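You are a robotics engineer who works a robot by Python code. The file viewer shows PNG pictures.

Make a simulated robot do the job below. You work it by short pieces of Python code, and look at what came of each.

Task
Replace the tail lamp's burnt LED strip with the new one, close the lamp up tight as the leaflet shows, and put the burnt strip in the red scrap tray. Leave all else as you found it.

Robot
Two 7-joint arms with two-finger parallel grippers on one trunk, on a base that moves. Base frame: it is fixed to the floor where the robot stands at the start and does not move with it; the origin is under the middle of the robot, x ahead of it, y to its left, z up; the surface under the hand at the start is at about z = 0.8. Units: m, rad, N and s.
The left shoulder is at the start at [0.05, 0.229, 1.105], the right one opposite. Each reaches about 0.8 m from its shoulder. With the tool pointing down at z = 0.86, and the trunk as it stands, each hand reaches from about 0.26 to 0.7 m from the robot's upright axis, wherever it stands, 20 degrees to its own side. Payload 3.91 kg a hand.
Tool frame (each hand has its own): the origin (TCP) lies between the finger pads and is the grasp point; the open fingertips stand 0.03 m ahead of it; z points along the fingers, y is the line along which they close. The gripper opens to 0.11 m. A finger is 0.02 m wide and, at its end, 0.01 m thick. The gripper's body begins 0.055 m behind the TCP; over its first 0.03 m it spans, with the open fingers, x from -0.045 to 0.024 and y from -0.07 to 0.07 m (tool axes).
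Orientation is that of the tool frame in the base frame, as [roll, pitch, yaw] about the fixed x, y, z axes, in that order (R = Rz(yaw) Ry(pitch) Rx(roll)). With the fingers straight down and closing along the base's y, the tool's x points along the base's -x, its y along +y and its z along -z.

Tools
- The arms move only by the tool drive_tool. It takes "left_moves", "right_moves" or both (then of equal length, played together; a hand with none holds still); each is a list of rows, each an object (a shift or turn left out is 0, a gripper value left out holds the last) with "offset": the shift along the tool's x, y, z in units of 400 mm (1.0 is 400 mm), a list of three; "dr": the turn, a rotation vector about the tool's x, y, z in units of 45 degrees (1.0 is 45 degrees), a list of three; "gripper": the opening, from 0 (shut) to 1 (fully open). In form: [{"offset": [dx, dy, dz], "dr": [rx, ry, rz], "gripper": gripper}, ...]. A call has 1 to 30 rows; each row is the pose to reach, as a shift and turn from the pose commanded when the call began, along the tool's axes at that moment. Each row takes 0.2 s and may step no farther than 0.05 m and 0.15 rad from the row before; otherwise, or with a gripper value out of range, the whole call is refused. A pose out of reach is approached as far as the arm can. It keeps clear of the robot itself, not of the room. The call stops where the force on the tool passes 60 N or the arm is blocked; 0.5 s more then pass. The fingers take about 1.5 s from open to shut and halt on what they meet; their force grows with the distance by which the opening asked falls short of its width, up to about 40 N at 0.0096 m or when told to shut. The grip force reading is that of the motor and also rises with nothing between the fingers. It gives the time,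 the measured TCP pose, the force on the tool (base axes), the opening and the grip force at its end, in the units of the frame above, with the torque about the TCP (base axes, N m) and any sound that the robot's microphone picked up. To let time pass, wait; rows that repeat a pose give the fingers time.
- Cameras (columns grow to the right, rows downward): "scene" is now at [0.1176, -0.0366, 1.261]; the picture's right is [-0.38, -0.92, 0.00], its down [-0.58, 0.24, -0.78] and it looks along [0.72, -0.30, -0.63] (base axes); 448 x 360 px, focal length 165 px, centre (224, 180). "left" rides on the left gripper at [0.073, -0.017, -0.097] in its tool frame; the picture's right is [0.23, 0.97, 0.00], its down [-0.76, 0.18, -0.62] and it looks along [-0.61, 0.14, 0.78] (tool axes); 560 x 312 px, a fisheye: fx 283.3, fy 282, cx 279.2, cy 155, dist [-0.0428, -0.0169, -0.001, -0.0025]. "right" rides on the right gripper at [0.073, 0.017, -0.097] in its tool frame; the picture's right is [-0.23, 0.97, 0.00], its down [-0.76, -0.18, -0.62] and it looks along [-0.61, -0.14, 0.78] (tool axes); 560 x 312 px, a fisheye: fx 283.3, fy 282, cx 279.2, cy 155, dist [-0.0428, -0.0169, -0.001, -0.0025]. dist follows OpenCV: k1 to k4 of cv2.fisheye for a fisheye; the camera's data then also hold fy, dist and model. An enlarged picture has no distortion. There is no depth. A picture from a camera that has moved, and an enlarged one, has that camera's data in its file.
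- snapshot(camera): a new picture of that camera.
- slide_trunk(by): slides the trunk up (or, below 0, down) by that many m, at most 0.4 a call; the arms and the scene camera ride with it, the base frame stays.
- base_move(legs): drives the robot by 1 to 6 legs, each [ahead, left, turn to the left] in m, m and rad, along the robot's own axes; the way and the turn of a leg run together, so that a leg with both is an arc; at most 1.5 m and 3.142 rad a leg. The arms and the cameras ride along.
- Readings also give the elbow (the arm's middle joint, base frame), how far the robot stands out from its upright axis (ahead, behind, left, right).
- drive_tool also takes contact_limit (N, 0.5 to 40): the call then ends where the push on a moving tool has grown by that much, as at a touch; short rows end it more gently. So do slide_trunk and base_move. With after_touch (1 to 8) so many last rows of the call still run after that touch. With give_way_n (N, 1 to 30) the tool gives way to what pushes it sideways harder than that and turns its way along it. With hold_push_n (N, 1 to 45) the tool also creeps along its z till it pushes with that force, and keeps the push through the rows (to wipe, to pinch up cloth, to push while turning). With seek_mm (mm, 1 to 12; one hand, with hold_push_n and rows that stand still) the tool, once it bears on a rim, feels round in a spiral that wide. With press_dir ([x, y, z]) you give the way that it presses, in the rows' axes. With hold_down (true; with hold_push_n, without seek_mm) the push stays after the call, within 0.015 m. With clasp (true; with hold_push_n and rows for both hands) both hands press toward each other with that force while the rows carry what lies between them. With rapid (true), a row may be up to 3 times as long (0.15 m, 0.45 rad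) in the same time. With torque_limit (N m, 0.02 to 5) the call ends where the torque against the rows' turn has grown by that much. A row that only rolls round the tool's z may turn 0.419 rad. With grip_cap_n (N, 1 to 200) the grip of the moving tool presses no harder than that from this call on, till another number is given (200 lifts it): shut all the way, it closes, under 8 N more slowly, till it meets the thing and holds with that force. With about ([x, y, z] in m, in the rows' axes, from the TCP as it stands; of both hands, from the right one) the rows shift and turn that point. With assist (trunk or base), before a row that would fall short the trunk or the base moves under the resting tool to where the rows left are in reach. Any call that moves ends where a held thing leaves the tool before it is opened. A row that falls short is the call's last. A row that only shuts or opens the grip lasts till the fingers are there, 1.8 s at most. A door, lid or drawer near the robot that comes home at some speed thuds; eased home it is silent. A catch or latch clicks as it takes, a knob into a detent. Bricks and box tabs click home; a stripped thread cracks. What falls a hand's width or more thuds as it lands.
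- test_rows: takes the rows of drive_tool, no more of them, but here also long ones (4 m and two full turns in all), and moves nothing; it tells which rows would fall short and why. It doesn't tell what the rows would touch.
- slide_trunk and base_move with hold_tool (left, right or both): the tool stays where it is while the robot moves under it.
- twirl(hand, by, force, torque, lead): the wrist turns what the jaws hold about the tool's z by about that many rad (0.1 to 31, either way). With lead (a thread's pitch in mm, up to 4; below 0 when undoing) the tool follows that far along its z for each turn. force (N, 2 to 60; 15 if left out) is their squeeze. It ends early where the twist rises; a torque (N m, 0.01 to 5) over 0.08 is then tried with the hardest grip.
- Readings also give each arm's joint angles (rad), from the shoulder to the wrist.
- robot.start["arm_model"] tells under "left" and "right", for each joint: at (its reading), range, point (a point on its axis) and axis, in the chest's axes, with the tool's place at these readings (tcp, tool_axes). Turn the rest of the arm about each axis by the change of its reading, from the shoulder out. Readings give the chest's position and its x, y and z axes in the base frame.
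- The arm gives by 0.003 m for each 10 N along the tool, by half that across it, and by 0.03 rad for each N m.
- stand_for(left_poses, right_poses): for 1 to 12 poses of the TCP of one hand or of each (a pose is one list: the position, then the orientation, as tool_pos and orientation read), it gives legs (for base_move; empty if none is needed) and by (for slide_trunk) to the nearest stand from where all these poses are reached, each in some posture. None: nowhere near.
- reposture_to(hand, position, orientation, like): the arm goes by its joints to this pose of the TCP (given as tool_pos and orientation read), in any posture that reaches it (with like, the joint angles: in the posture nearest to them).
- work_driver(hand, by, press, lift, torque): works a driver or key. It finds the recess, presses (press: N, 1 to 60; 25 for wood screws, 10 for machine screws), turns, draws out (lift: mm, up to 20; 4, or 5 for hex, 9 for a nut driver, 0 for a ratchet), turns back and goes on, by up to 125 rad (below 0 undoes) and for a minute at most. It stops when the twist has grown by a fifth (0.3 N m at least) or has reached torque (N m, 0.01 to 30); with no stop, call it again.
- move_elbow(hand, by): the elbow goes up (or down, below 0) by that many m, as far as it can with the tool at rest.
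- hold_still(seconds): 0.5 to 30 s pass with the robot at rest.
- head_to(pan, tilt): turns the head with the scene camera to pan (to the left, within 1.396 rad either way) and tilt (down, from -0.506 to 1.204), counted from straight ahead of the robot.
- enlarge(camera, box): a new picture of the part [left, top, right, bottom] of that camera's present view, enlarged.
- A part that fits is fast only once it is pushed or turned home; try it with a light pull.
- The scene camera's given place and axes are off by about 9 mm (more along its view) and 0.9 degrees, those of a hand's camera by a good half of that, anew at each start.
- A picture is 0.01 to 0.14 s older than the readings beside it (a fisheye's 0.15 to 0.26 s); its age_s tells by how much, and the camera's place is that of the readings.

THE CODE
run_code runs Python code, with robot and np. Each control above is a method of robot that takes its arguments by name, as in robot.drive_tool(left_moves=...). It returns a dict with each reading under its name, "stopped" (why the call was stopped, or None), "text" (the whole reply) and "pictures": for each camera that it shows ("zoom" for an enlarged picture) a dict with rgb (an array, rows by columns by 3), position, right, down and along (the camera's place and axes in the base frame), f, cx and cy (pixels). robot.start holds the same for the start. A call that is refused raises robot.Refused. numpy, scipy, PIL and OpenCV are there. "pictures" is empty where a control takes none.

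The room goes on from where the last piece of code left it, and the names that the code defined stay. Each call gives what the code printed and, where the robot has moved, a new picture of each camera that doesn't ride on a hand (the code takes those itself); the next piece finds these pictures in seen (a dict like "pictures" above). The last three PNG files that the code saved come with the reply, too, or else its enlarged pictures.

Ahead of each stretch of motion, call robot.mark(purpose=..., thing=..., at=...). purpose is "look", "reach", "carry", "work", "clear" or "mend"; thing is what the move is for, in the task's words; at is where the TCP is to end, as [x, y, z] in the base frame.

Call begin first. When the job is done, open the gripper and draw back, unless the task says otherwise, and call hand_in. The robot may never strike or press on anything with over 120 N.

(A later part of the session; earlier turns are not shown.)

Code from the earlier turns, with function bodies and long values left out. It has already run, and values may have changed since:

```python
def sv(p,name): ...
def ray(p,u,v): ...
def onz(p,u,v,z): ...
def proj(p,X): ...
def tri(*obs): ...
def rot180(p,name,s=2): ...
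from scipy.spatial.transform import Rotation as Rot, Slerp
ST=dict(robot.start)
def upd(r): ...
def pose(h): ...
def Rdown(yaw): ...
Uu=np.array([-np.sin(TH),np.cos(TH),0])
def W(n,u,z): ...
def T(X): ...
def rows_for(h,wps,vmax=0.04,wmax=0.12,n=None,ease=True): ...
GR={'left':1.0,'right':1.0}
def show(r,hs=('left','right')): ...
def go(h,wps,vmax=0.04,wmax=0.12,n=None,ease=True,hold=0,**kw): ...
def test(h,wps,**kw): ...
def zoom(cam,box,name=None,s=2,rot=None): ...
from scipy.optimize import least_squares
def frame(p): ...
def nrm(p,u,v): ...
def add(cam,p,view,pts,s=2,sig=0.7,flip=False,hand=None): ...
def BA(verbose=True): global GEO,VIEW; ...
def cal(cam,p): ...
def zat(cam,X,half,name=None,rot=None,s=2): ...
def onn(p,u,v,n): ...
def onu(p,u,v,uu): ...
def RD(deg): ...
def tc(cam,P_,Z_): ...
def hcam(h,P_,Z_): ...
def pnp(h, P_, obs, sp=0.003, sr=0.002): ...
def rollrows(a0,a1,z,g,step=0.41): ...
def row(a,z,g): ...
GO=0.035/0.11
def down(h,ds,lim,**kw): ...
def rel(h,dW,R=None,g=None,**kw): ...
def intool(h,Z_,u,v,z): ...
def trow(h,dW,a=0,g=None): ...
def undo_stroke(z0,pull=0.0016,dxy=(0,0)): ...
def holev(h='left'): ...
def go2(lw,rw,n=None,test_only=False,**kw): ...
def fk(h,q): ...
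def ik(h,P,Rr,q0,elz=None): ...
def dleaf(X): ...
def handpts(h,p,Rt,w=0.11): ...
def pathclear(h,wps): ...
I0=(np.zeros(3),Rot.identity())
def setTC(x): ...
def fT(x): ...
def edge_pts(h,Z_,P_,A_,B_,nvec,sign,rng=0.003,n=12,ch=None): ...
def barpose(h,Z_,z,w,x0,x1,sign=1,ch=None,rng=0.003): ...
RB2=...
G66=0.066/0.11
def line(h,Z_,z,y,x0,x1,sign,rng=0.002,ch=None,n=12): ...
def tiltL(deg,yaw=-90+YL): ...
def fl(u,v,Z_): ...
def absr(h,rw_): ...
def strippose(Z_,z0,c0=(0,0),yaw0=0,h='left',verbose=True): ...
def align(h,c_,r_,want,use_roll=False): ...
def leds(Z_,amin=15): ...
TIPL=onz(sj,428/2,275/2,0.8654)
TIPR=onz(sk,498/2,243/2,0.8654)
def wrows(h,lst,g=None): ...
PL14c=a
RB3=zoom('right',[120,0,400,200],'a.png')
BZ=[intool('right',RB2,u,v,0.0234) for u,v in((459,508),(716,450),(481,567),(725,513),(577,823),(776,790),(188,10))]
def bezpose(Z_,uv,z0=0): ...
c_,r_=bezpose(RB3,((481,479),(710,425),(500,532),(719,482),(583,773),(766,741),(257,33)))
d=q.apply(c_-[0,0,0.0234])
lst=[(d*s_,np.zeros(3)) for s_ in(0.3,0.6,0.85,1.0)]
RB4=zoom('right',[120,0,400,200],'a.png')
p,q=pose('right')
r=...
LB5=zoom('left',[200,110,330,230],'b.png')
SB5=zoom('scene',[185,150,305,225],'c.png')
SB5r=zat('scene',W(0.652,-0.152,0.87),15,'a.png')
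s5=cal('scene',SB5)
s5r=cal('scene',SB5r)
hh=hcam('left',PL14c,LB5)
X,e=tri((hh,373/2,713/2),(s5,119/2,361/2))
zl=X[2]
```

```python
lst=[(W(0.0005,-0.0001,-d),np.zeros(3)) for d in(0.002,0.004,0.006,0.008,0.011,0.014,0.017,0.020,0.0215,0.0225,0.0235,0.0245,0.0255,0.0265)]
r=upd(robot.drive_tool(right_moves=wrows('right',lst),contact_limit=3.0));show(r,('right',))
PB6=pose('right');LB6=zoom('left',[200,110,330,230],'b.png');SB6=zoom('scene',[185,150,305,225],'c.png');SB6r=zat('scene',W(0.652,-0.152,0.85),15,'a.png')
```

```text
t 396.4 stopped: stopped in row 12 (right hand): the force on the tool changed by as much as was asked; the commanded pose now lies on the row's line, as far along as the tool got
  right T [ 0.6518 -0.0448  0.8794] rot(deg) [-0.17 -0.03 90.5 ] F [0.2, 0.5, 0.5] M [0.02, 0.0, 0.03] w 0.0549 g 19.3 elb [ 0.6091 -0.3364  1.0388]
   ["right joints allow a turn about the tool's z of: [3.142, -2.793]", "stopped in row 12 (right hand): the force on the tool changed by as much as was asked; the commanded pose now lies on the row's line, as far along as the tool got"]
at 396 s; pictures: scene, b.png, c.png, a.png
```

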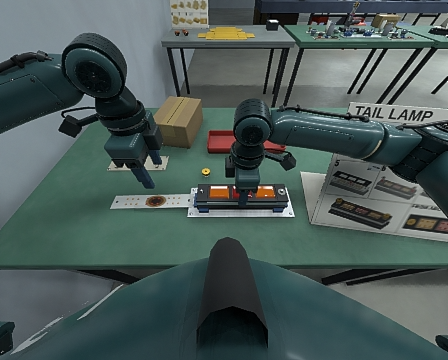

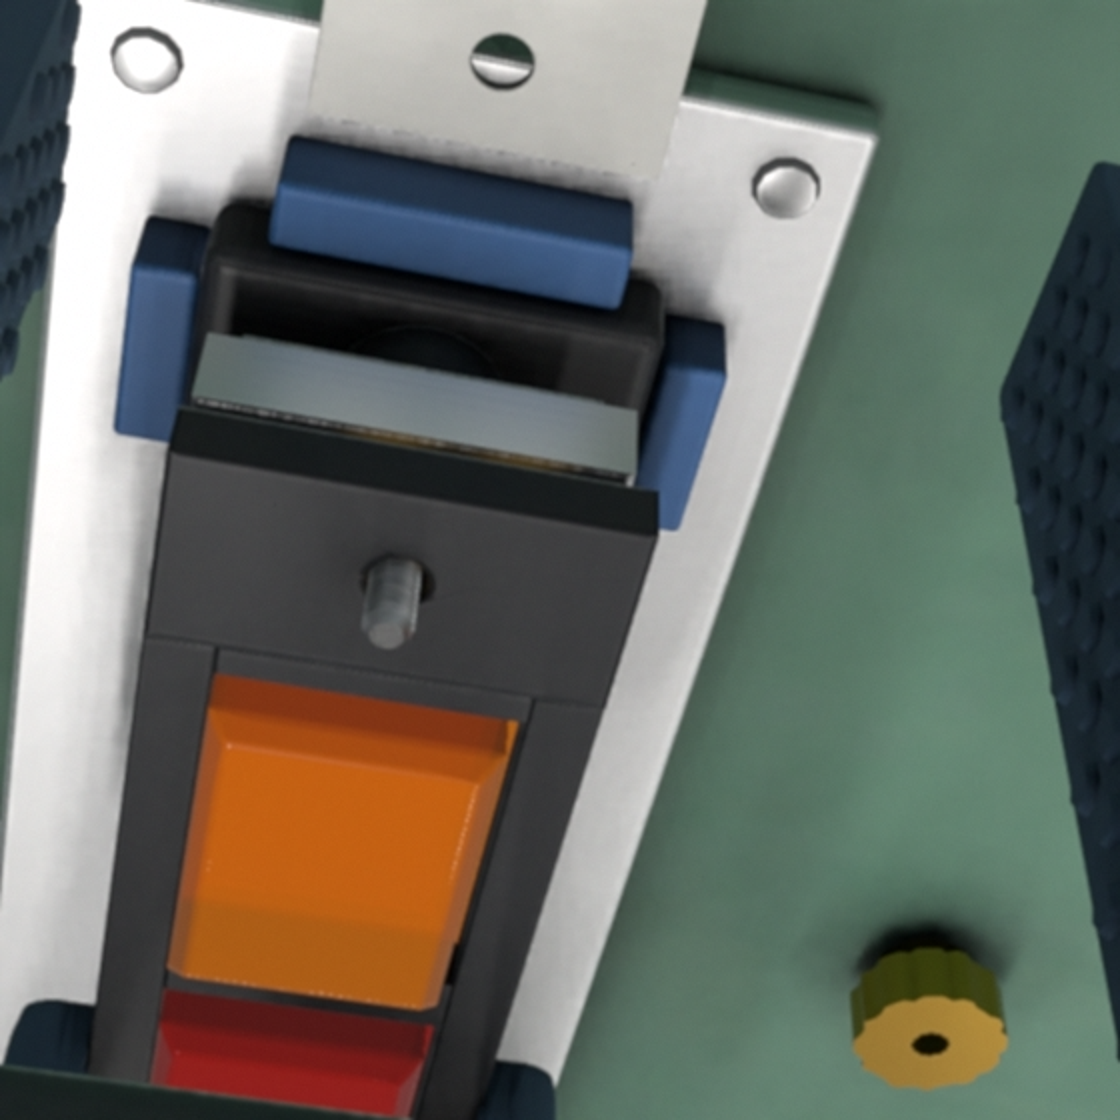

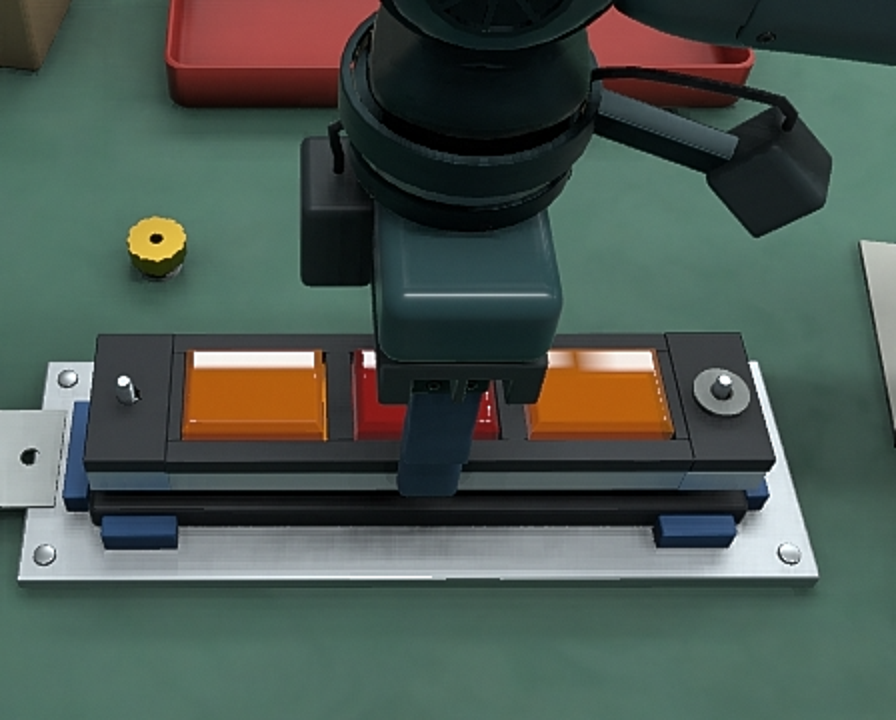

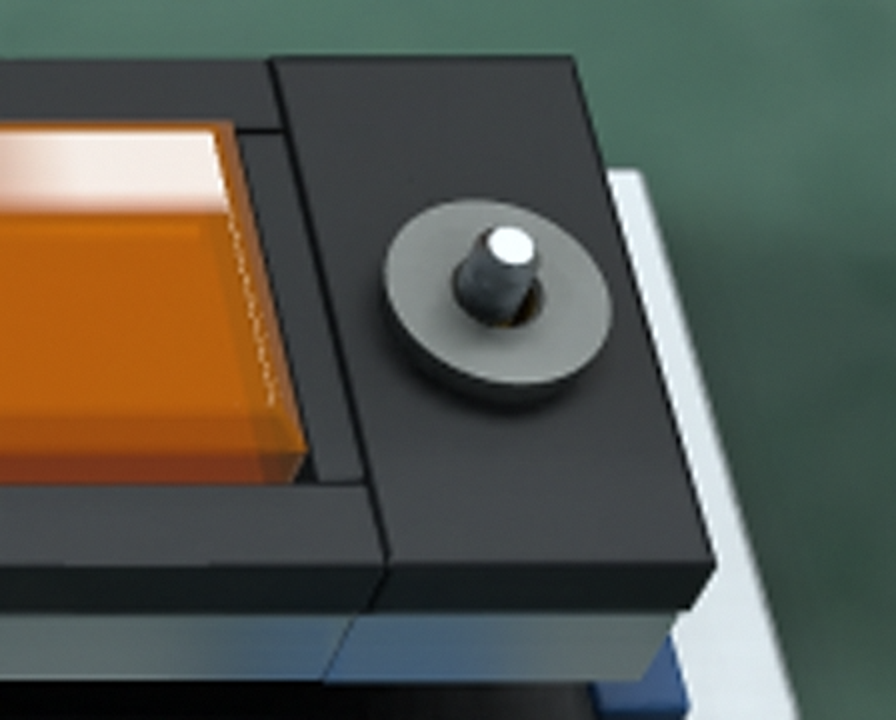

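```python
robot.mark(purpose='clear',thing='bezel',at=list(W(0.53,-0.335,0.975)))
r=upd(robot.drive_tool(right_moves=[row(0,0,G66)]));GR['right']=G66
s6=cal('scene',SB6);XA=onz(s6,156.5/2,238.5/2,0.8185);print('nut A',T(XA))
p,q=pose('right')
rw=[(p+W(0,0,0.04),None,None),(W(0.58,-0.13,0.955),RD(50),0.45),(W(0.565,-0.255,0.972),RD(12),0.3),(W(0.53,-0.335,0.975),RD(0),0.3)]
lw=[(W(0.71,0.13,0.94),RD(-35),0.45),(W(0.76,0.064,0.895),RD(20),GO),(W(0.76,0.064,0.862),None,None)]
n=21;A_=rows_for('left',lw,n=n);B_=rows_for('right',rw,n=n)
dl=[];dh=[]
for ra,rb in zip(A_,B_):
    pl,ql=absr('left',ra);pr,qr=absr('right',rb);R_=handpts('right',pr,qr,rb['gripper']*.11);L_=handpts('left',pl,ql,0.06)
    dl.append(min(dleaf(x) for x in R_));dh.append(min(np.linalg.norm(x-y) for x in R_ for y in L_))
print(np.round(dl,3),np.round(dh,3))
t_=robot.test_rows(left_moves=A_,right_moves=B_)['text'];print(t_)
if t_.startswith('every row') and min(dl)>0.03 and min(dh)>0.06:
    robot.mark(purpose='reach',thing='left thumb nut and washer',at=list(W(0.76,0.064,0.839)))
    r=go2(lw,rw,n=n)
    PL15=pose('left');Lm=zoom('left',[210,50,340,180],'a.png');SB7=zoom('scene',[185,150,305,225],'c.png');Rj=zoom('right',[420,90,560,220],'b.png',rot=180)
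```

```text
nut A [0.7595 0.0629 0.8185]
[0.113 0.117 0.12  0.119 0.122 0.122 0.107 0.096 0.091 0.092 0.081 0.072
 0.062 0.059 0.062 0.065 0.07  0.08  0.088 0.093 0.094] [0.145 0.135 0.127 0.136 0.133 0.133 0.138 0.146 0.159 0.175 0.192 0.198
 0.205 0.214 0.223 0.227 0.236 0.255 0.275 0.293 0.299]
every row is in reach
t 402.1 stopped: None
  left T [0.7601 0.0626 0.8607] rot(deg) [ 0.14 -0.13 20.03] F [-0.8, 0.4, -0.5] M [-0.02, -0.01, 0.03] w 0.0353 g 0.0 elb [0.6097 0.3228 1.0338]
  right T [ 0.5313 -0.3343  0.9737] rot(deg) [ 0.1   0.03 -0.03] F [0.0, -0.2, -0.2] M [0.0, -0.02, -0.02] w 0.0329 g 0.0 elb [ 0.315  -0.5393  1.1142]
   ["left joints allow a turn about the tool's z of: [4.363, -1.571]", "right joints allow a turn about the tool's z of: [2.094, -3.84]"]
at 402 s; pictures: scene, a.png, c.png, b.png
```

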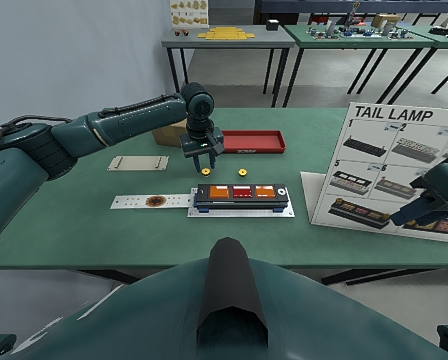

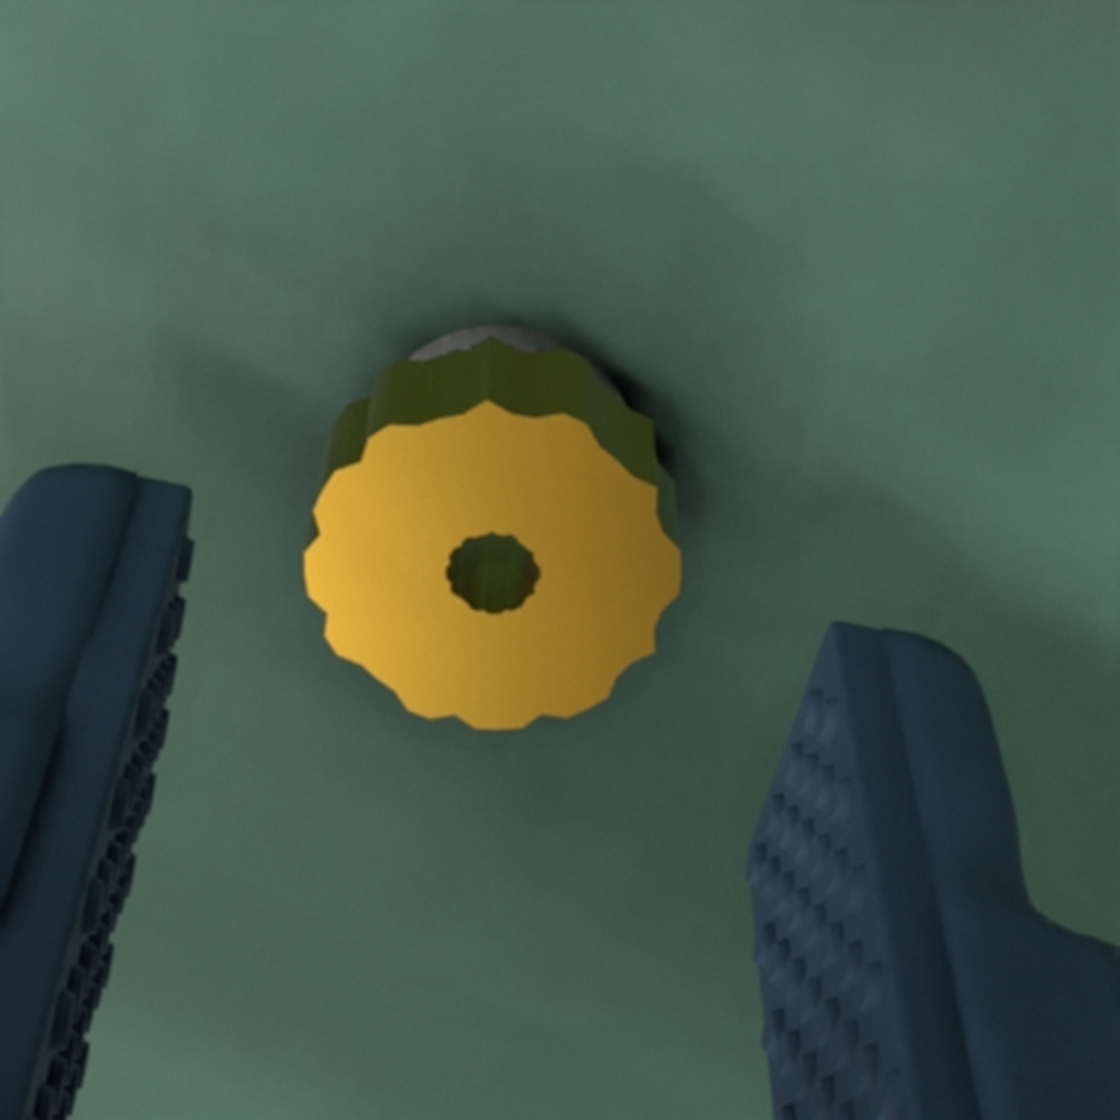

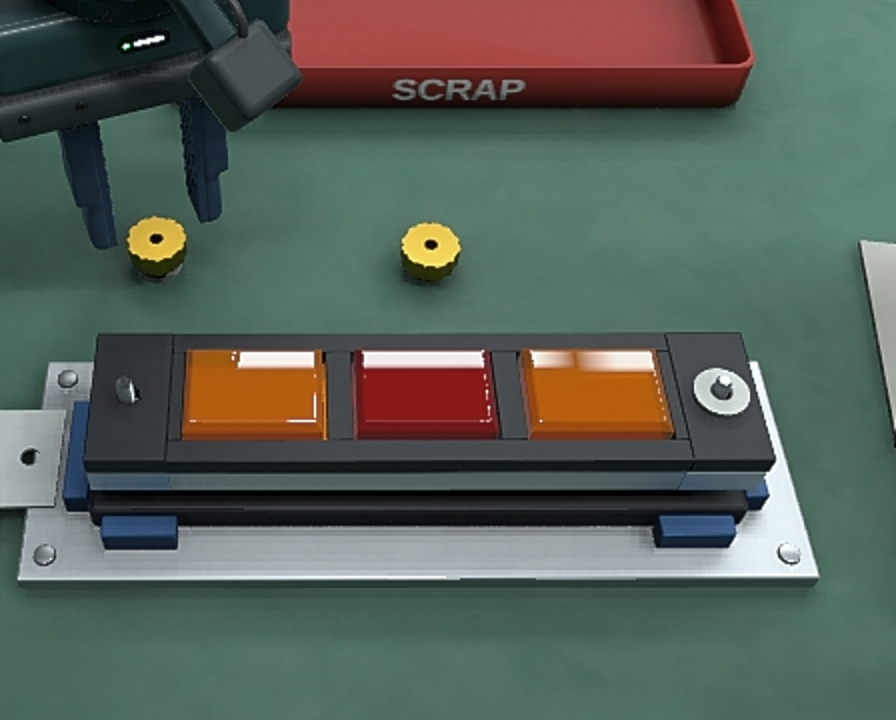

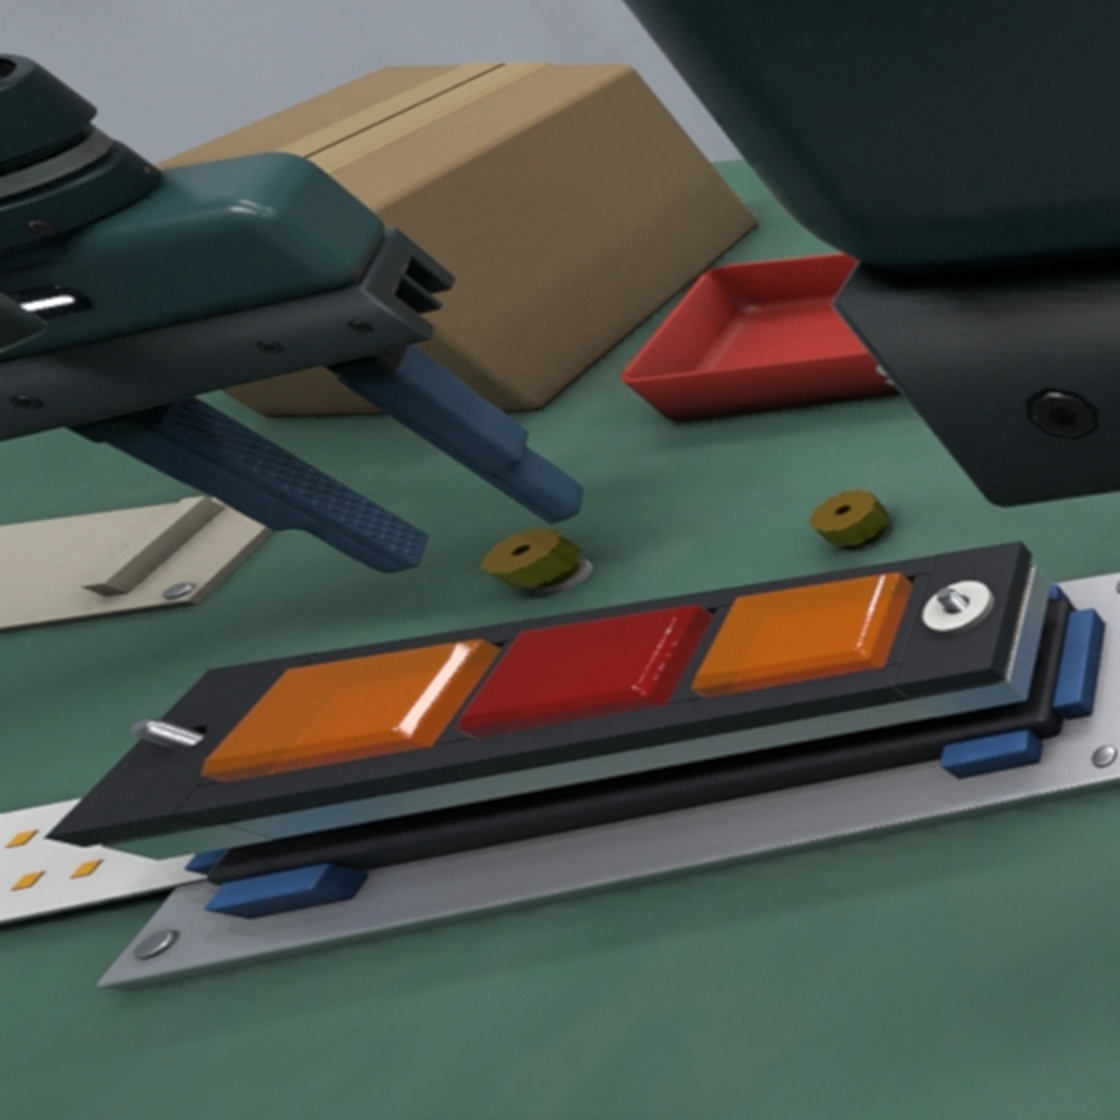

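```python
import inspect
print(GR, T(pose('left')[0]), pose('left')[1])
s=robot.snapshot(camera='left')
from PIL import Image
Image.fromarray(s['pictures']['left']['rgb']).resize((1120,624),Image.LANCZOS).save('l.png')
Lm2=zoom('left',[210,50,340,180],'lz.png')
s2=robot.snapshot(camera='scene')
Image.fromarray(s2['pictures']['scene']['rgb']).resize((1344,1080),Image.LANCZOS).save('s.png')
```

```text
{'left': 0.31818181818181823, 'right': 0.3} [0.7601 0.0626 0.8607] Rotation.from_matrix(array([[-0.9964, -0.0845,  0.0018],
                            [-0.0845,  0.9964,  0.0028],
                            [-0.002 ,  0.0026, -1.    ]]))
at 402 s; pictures: l.png, lz.png, s.png
```

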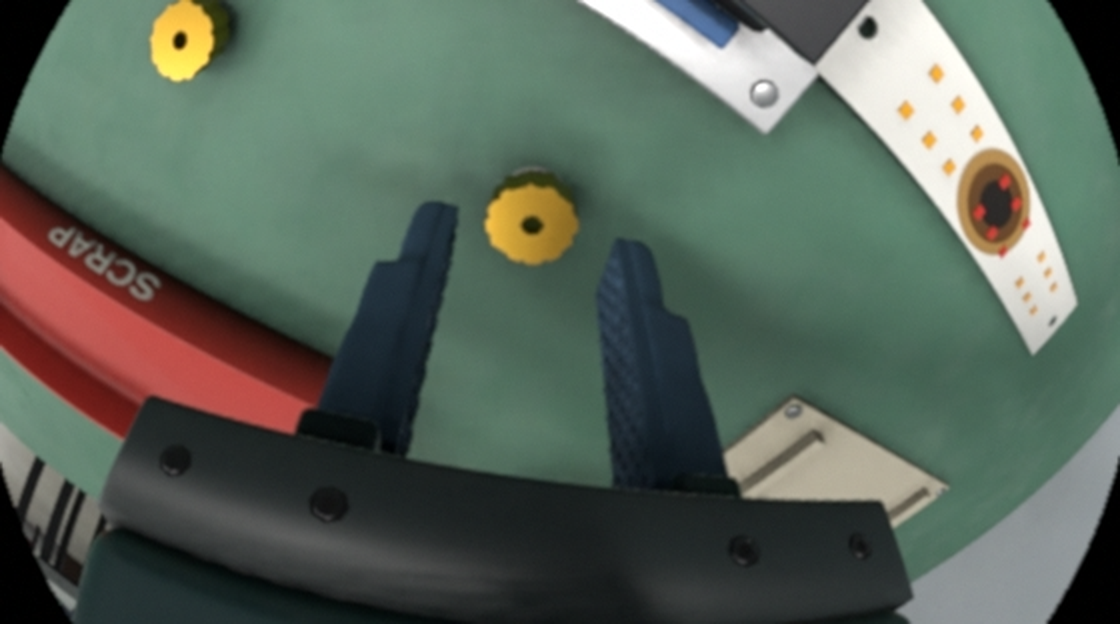

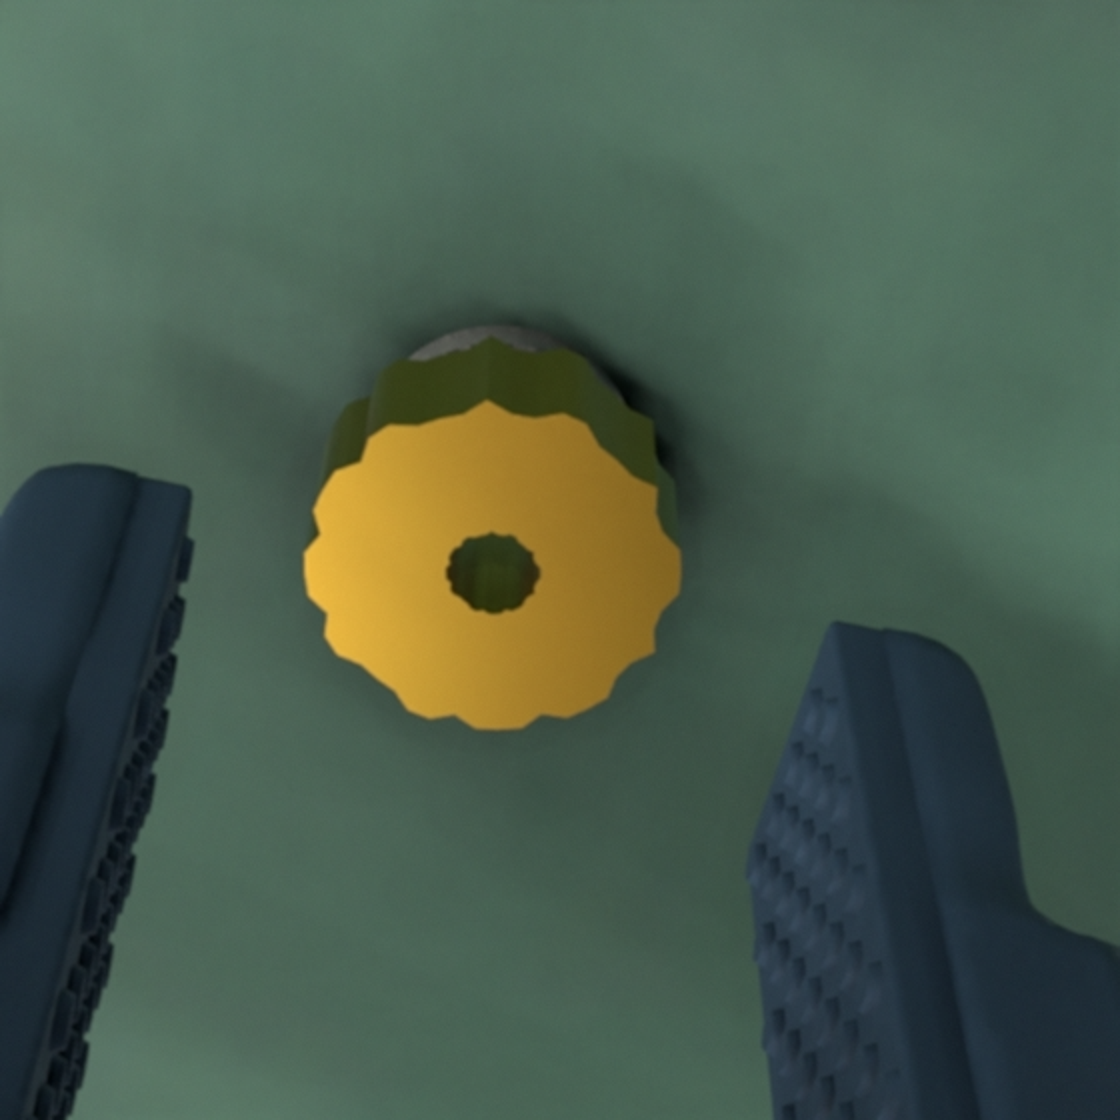

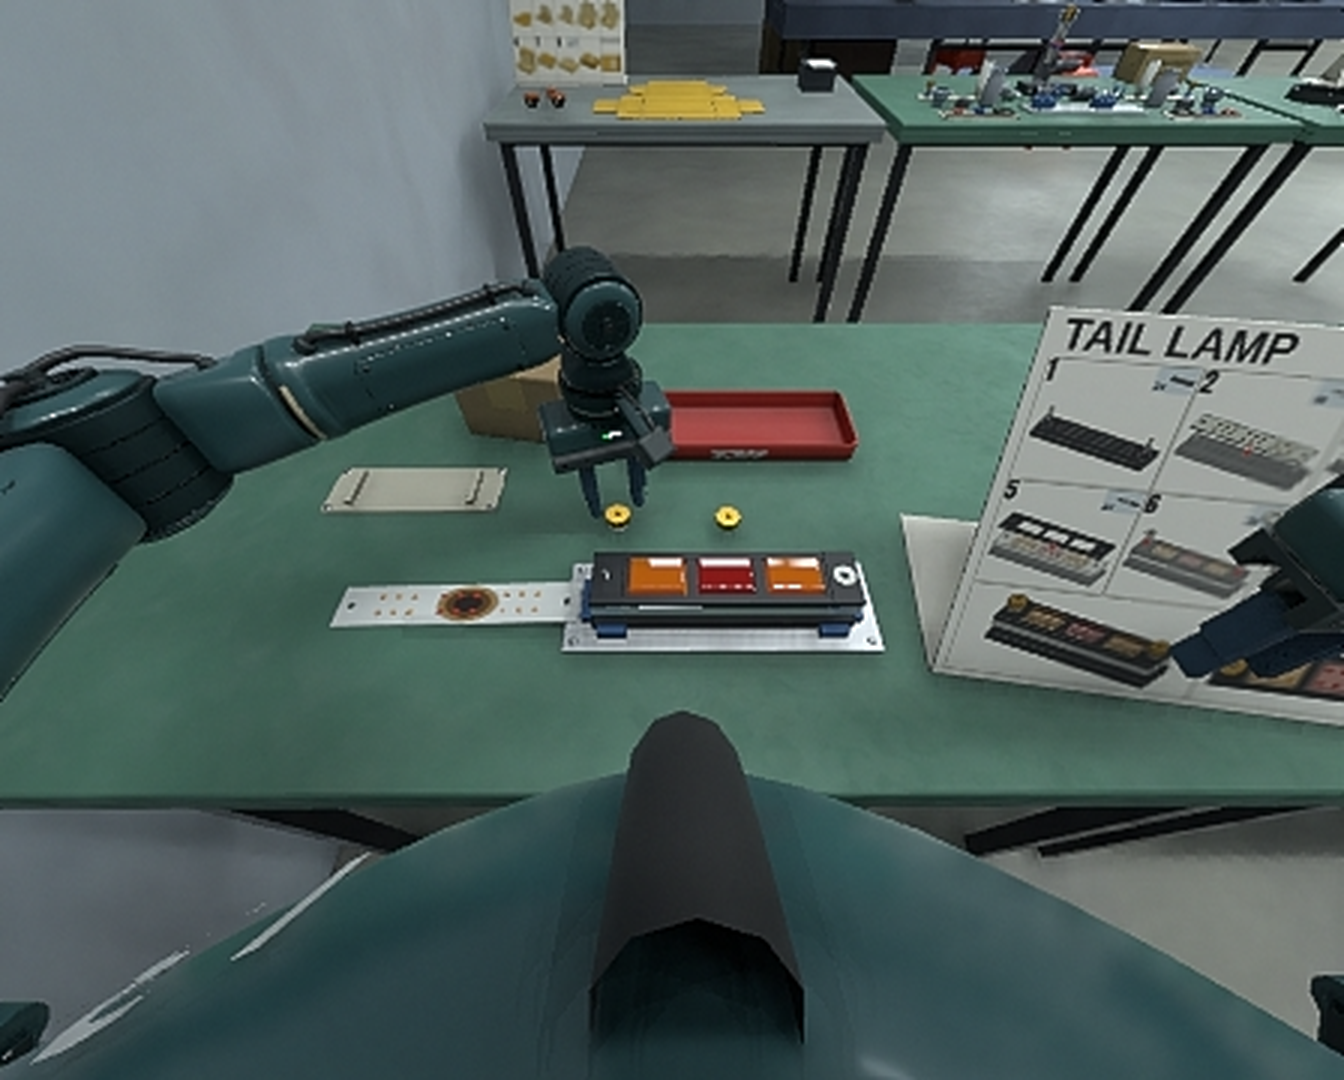

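```python
p,q=pose('left')
zt=p[2]-0.8185
c=intool('left',Lm2,493,573,zt);print('nut in tool',c)
Z=zoom('left',[210,73,320,183]);print('ref',intool('left',Z,569,665,0.0207))
print(T(p+q.apply(c)))
print(ST['left_joints'] if 'left_joints' in ST else [k for k in ST])
```

```text
nut in tool [ 0.0011 -0.0002  0.0422]
ref [-0.0002  0.      0.0207]
[0.7593 0.0622 0.8185]
['stopped', 'text', 't', 'left_tool_pos', 'left_orientation', 'left_ft_force', 'left_wrist_torque', 'left_width', 'left_grasp_force', 'left_joint angles', 'left_elbow', 'right_tool_pos', 'right_orientation', 'right_ft_force', 'right_wrist_torque', 'right_width', 'right_grasp_force', 'right_joint angles', 'right_elbow', 'trunk travel left (down, up)', 'robot x, y, heading', 'stands out', 'chest position', 'chest axes', 'head pan, tilt', 'pictures', 'arm_model', 'right hand out of reach, approached as far as the arm can', "right joints allow a turn about the tool's z of", "left joints allow a turn about the tool's z of", 'left_mean force', 'right_mean force', 'fingers rolled', 'strokes', 'stopped in row 3 (left hand)', 'stopped in row 8 (left hand)', 'stopped in row 4 (left hand)', 'stopped in row 7 (left hand)', 'stopped in row 9 (left hand)', 'stopped in row 9 (right hand)', 'stopped in row 6 (right hand)', 'stopped in row 6 (left hand)', 'stopped in row 15 (left hand)', 'stopped in row 17 (right hand)', 'stopped in row 4 (right hand)', 'stopped in row 12 (right hand)']
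at 402 s; pictures: 379_zoom.png
```

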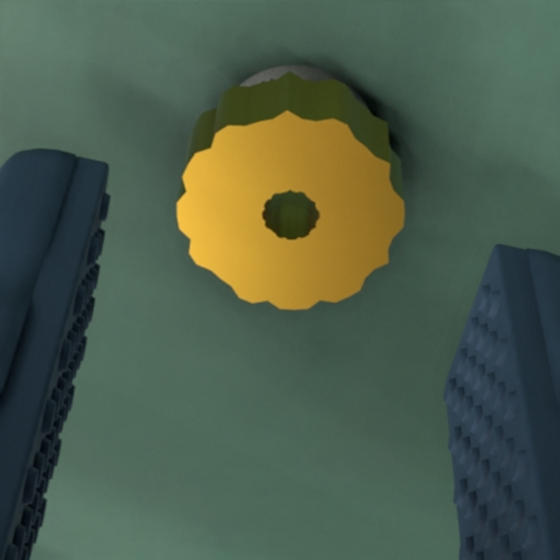

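```python
tgt=W(0.7591,0.0623,0.8390)
robot.mark(purpose='reach',thing='thumb nut (with washer under it)',at=list(map(float,tgt)))
r=go('left',[(tgt,RD(20),GO)],n=4)
print(holev())
Z=zoom('left',[210,73,320,183],'lz.png')
```

```text
t 403.3 stopped: None
  left T [0.76   0.0625 0.8397] rot(deg) [ 0.14 -0.13 20.03] F [0.4, 0.5, 0.5] M [0.02, 0.05, -0.01] w 0.0353 g 0.0 elb [0.6107 0.3209 1.027 ]
   ["left joints allow a turn about the tool's z of: [4.363, -1.571]"]
(array([576., 642.]), np.int32(2400))
at 403 s; pictures: scene, lz.png
```

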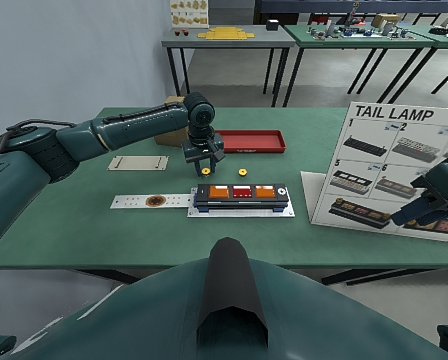

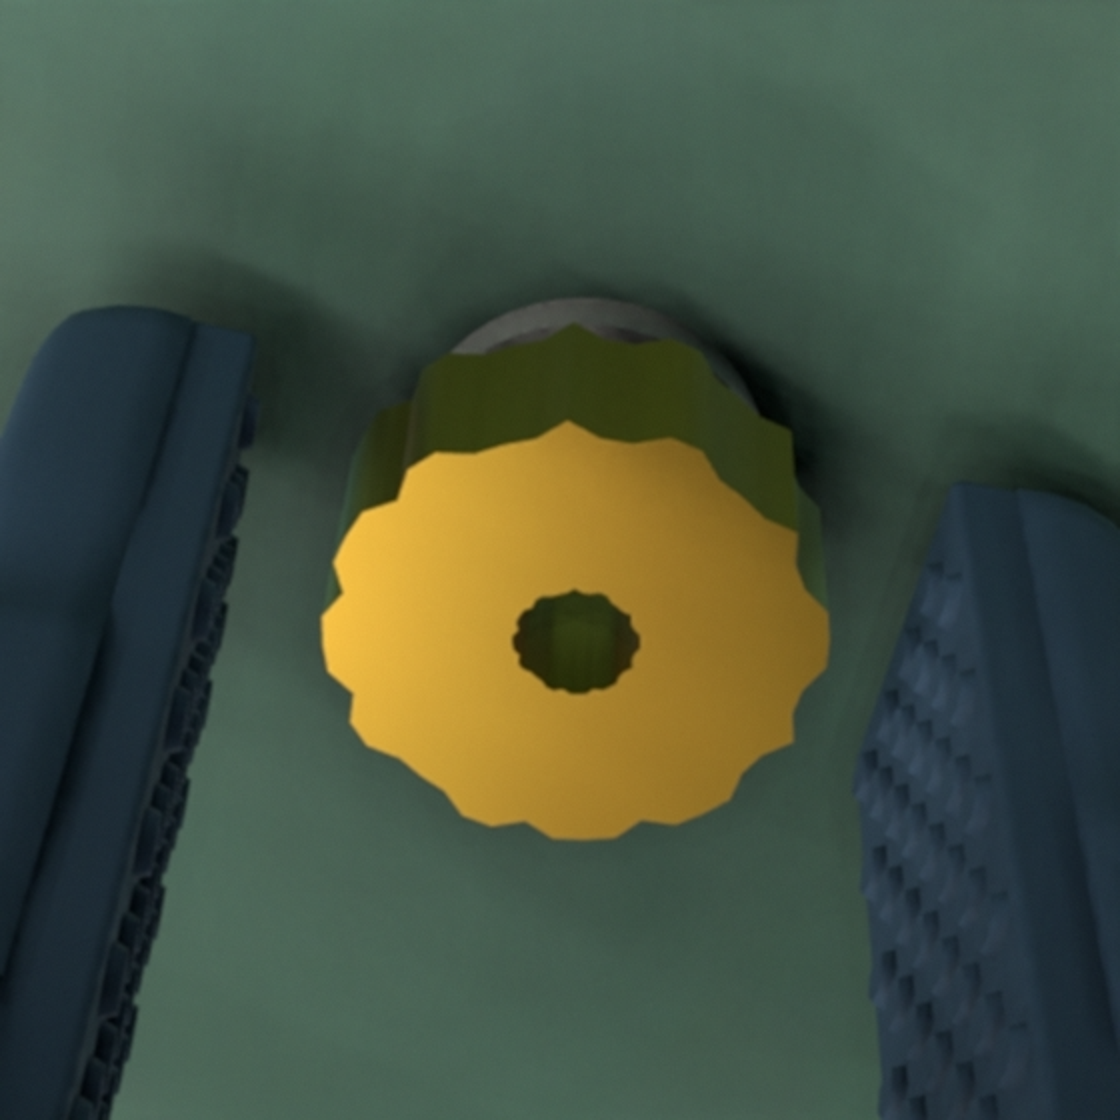

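```python
p,q=pose('left')
c=intool('left',Z,576,642,0.0212);print(c)
d=c-np.array([-0.0002,0,0.0207]);print(d)
o=list(map(float,d/0.4))
rows=[{'offset':o,'gripper':GO},{'offset':o,'gripper':0.0}]
r=upd(robot.drive_tool(left_moves=rows,grip_cap_n=15));GR['left']=0.0;show(r,('left',))
print(holev())
p,q=pose('left')
robot.mark(purpose='carry',thing='thumb nut (with washer under it)',at=list(map(float,p+[0,0,0.012])))
r=rel('left',[0,0,0.012],n=3)
print(holev())
Z=zoom('left',[210,50,340,180],'lz.png')
zat('scene',W(0.7595,0.063,0.815),16,'sz.png')
zat('right',W(0.7595,0.063,0.815),25,'rz.png',rot=180)
```

```text
[0.0009 0.0001 0.0212]
[0.0011 0.0001 0.0005]
t 405.0 stopped: None
  left T [0.759  0.0615 0.8392] rot(deg) [-0.31  0.14 20.15] F [0.5, 0.2, -0.9] M [-0.03, 0.02, -0.01] w 0.0251 g 11.9 elb [0.6091 0.3224 1.0285]
   ["left joints allow a turn about the tool's z of: [4.363, -1.571]"]
(array([567., 668.]), np.int32(2398))
t 406.1 stopped: None
  left T [0.758  0.063  0.8516] rot(deg) [-0.31  0.14 20.15] F [0.4, 0.0, 0.2] M [0.01, 0.0, 0.0] w 0.0251 g 12.2 elb [0.6078 0.3254 1.0327]
   ["left joints allow a turn about the tool's z of: [4.363, -1.571]"]
(array([567., 668.]), np.int32(2400))
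at 406 s; pictures: scene, lz.png, sz.png, rz.png
```

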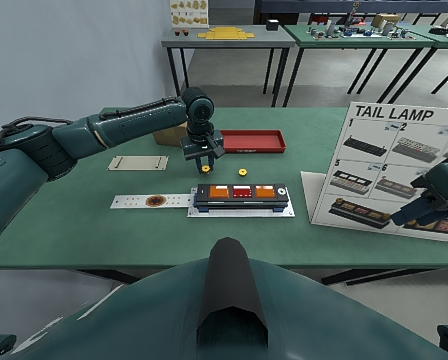

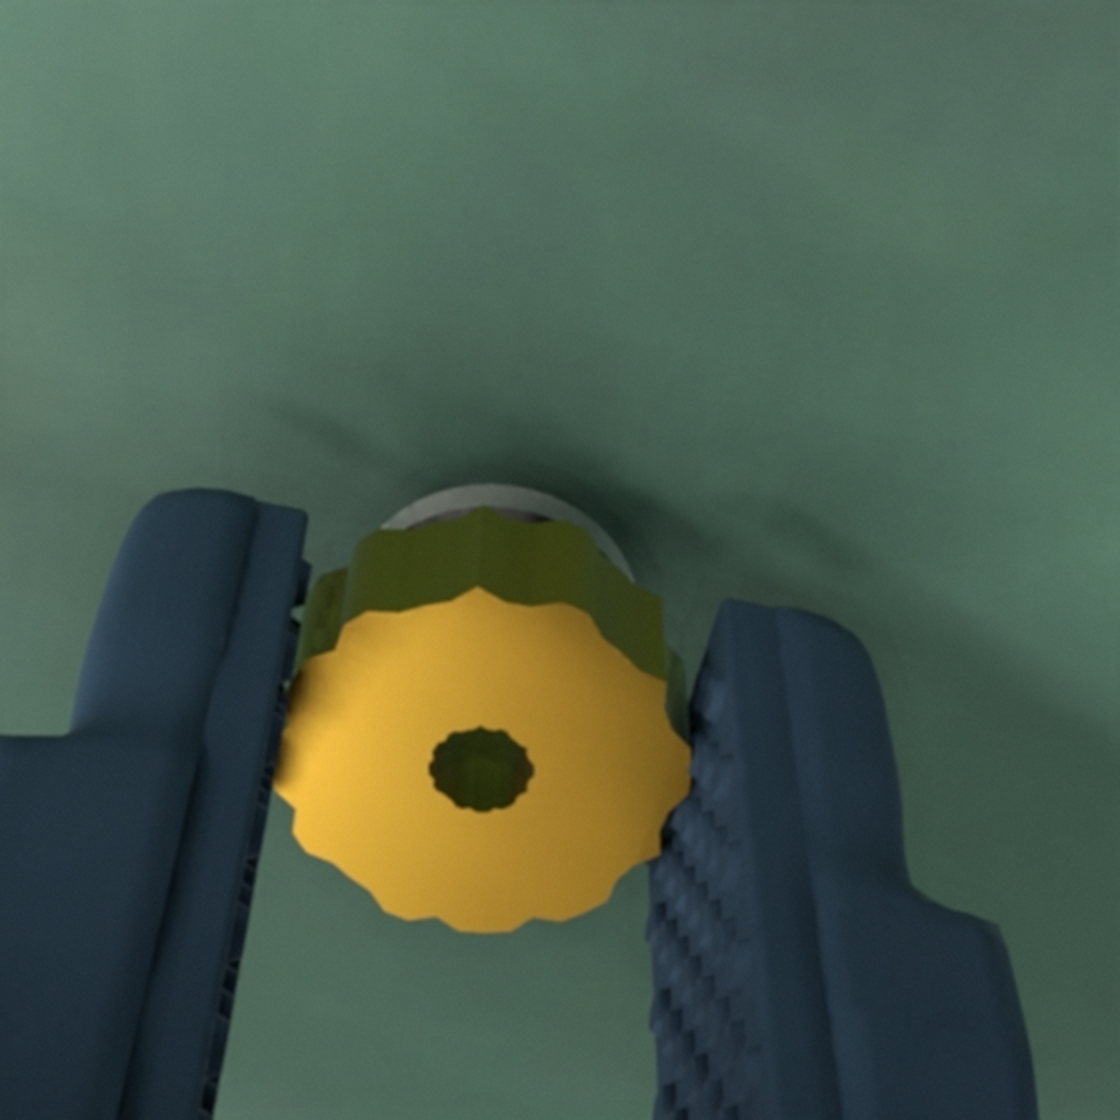

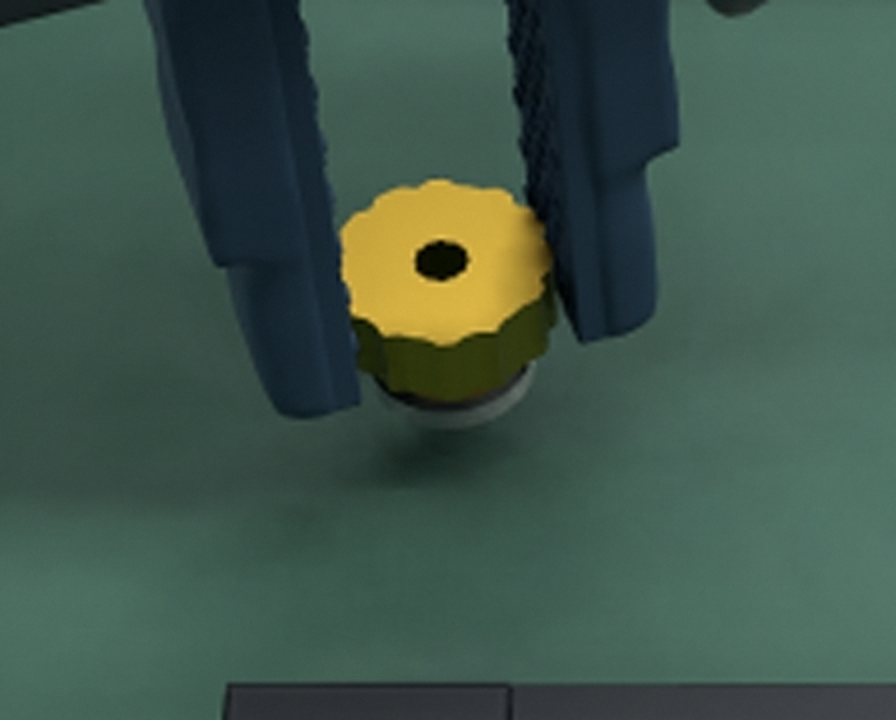

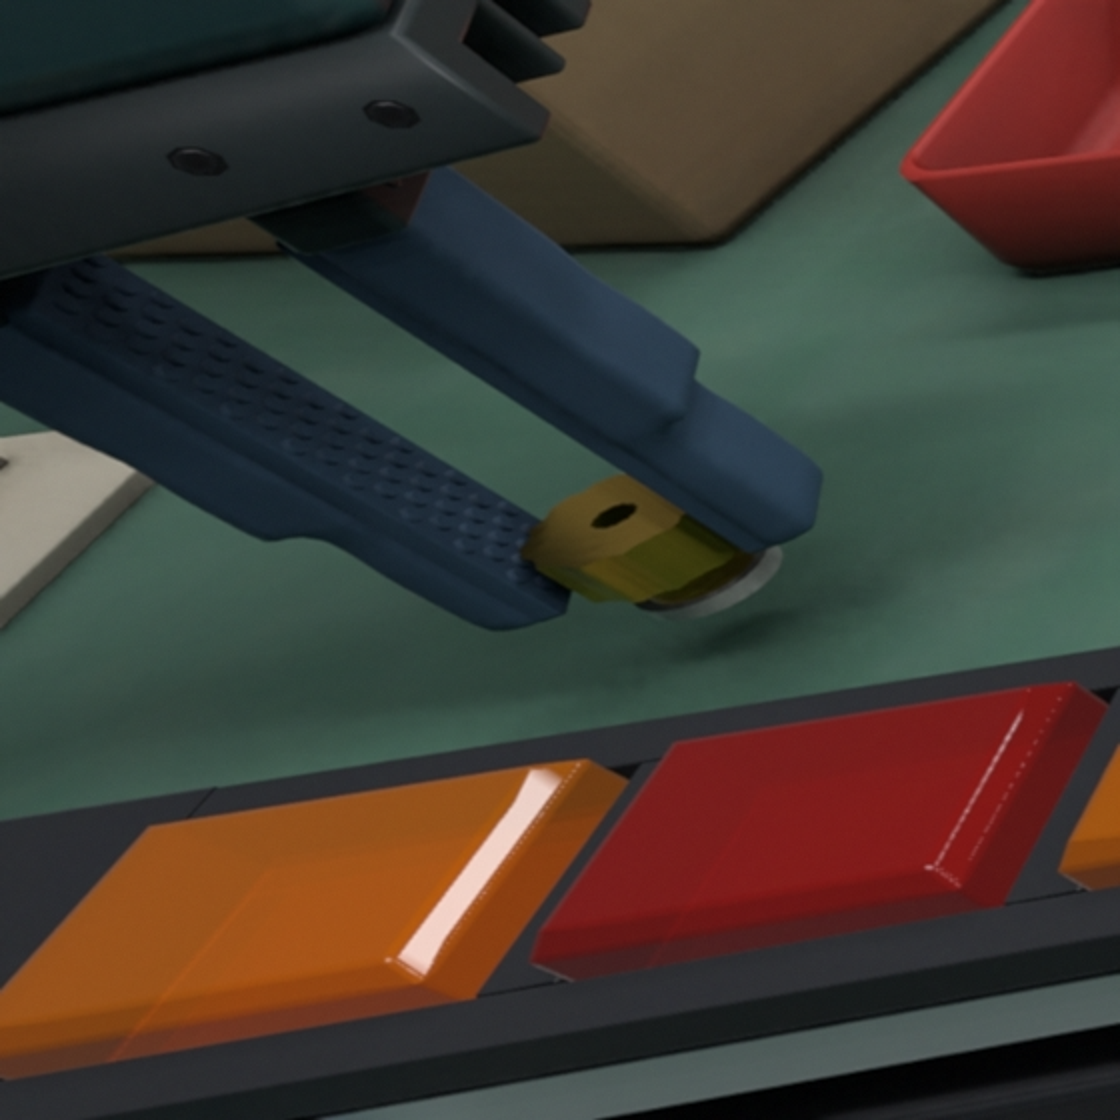

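```python
tgt=W(0.6516,0.0632,0.934)
robot.mark(purpose='carry',thing='washer and thumb nut',at=list(map(float,W(0.6516,0.0632,0.900))))
r=go('left',[(W(0.752,0.063,0.880),None,None),(W(0.725,0.063,0.915),None,None),(W(0.68,0.063,0.934),None,None),(tgt,RD(20),None)],vmax=0.016)
print(holev())
Z=zoom('left',[210,30,340,160],'lz.png')
zat('scene',TIPL+[0,0,0.01],18,'sz.png')
zat('right',TIPL+[0,0,0.01],28,'rz.png',rot=180)
```

```text
t 409.0 stopped: None
  left T [0.652  0.0622 0.9341] rot(deg) [ 0.07 -0.24 19.8 ] F [0.3, 0.1, -0.4] M [0.01, -0.01, -0.02] w 0.0251 g 12.0 elb [0.6054 0.3584 1.0777]
   ["left joints allow a turn about the tool's z of: [4.712, -1.222]"]
(array([567., 668.]), np.int32(2376))
at 409 s; pictures: scene, lz.png, sz.png, rz.png
```

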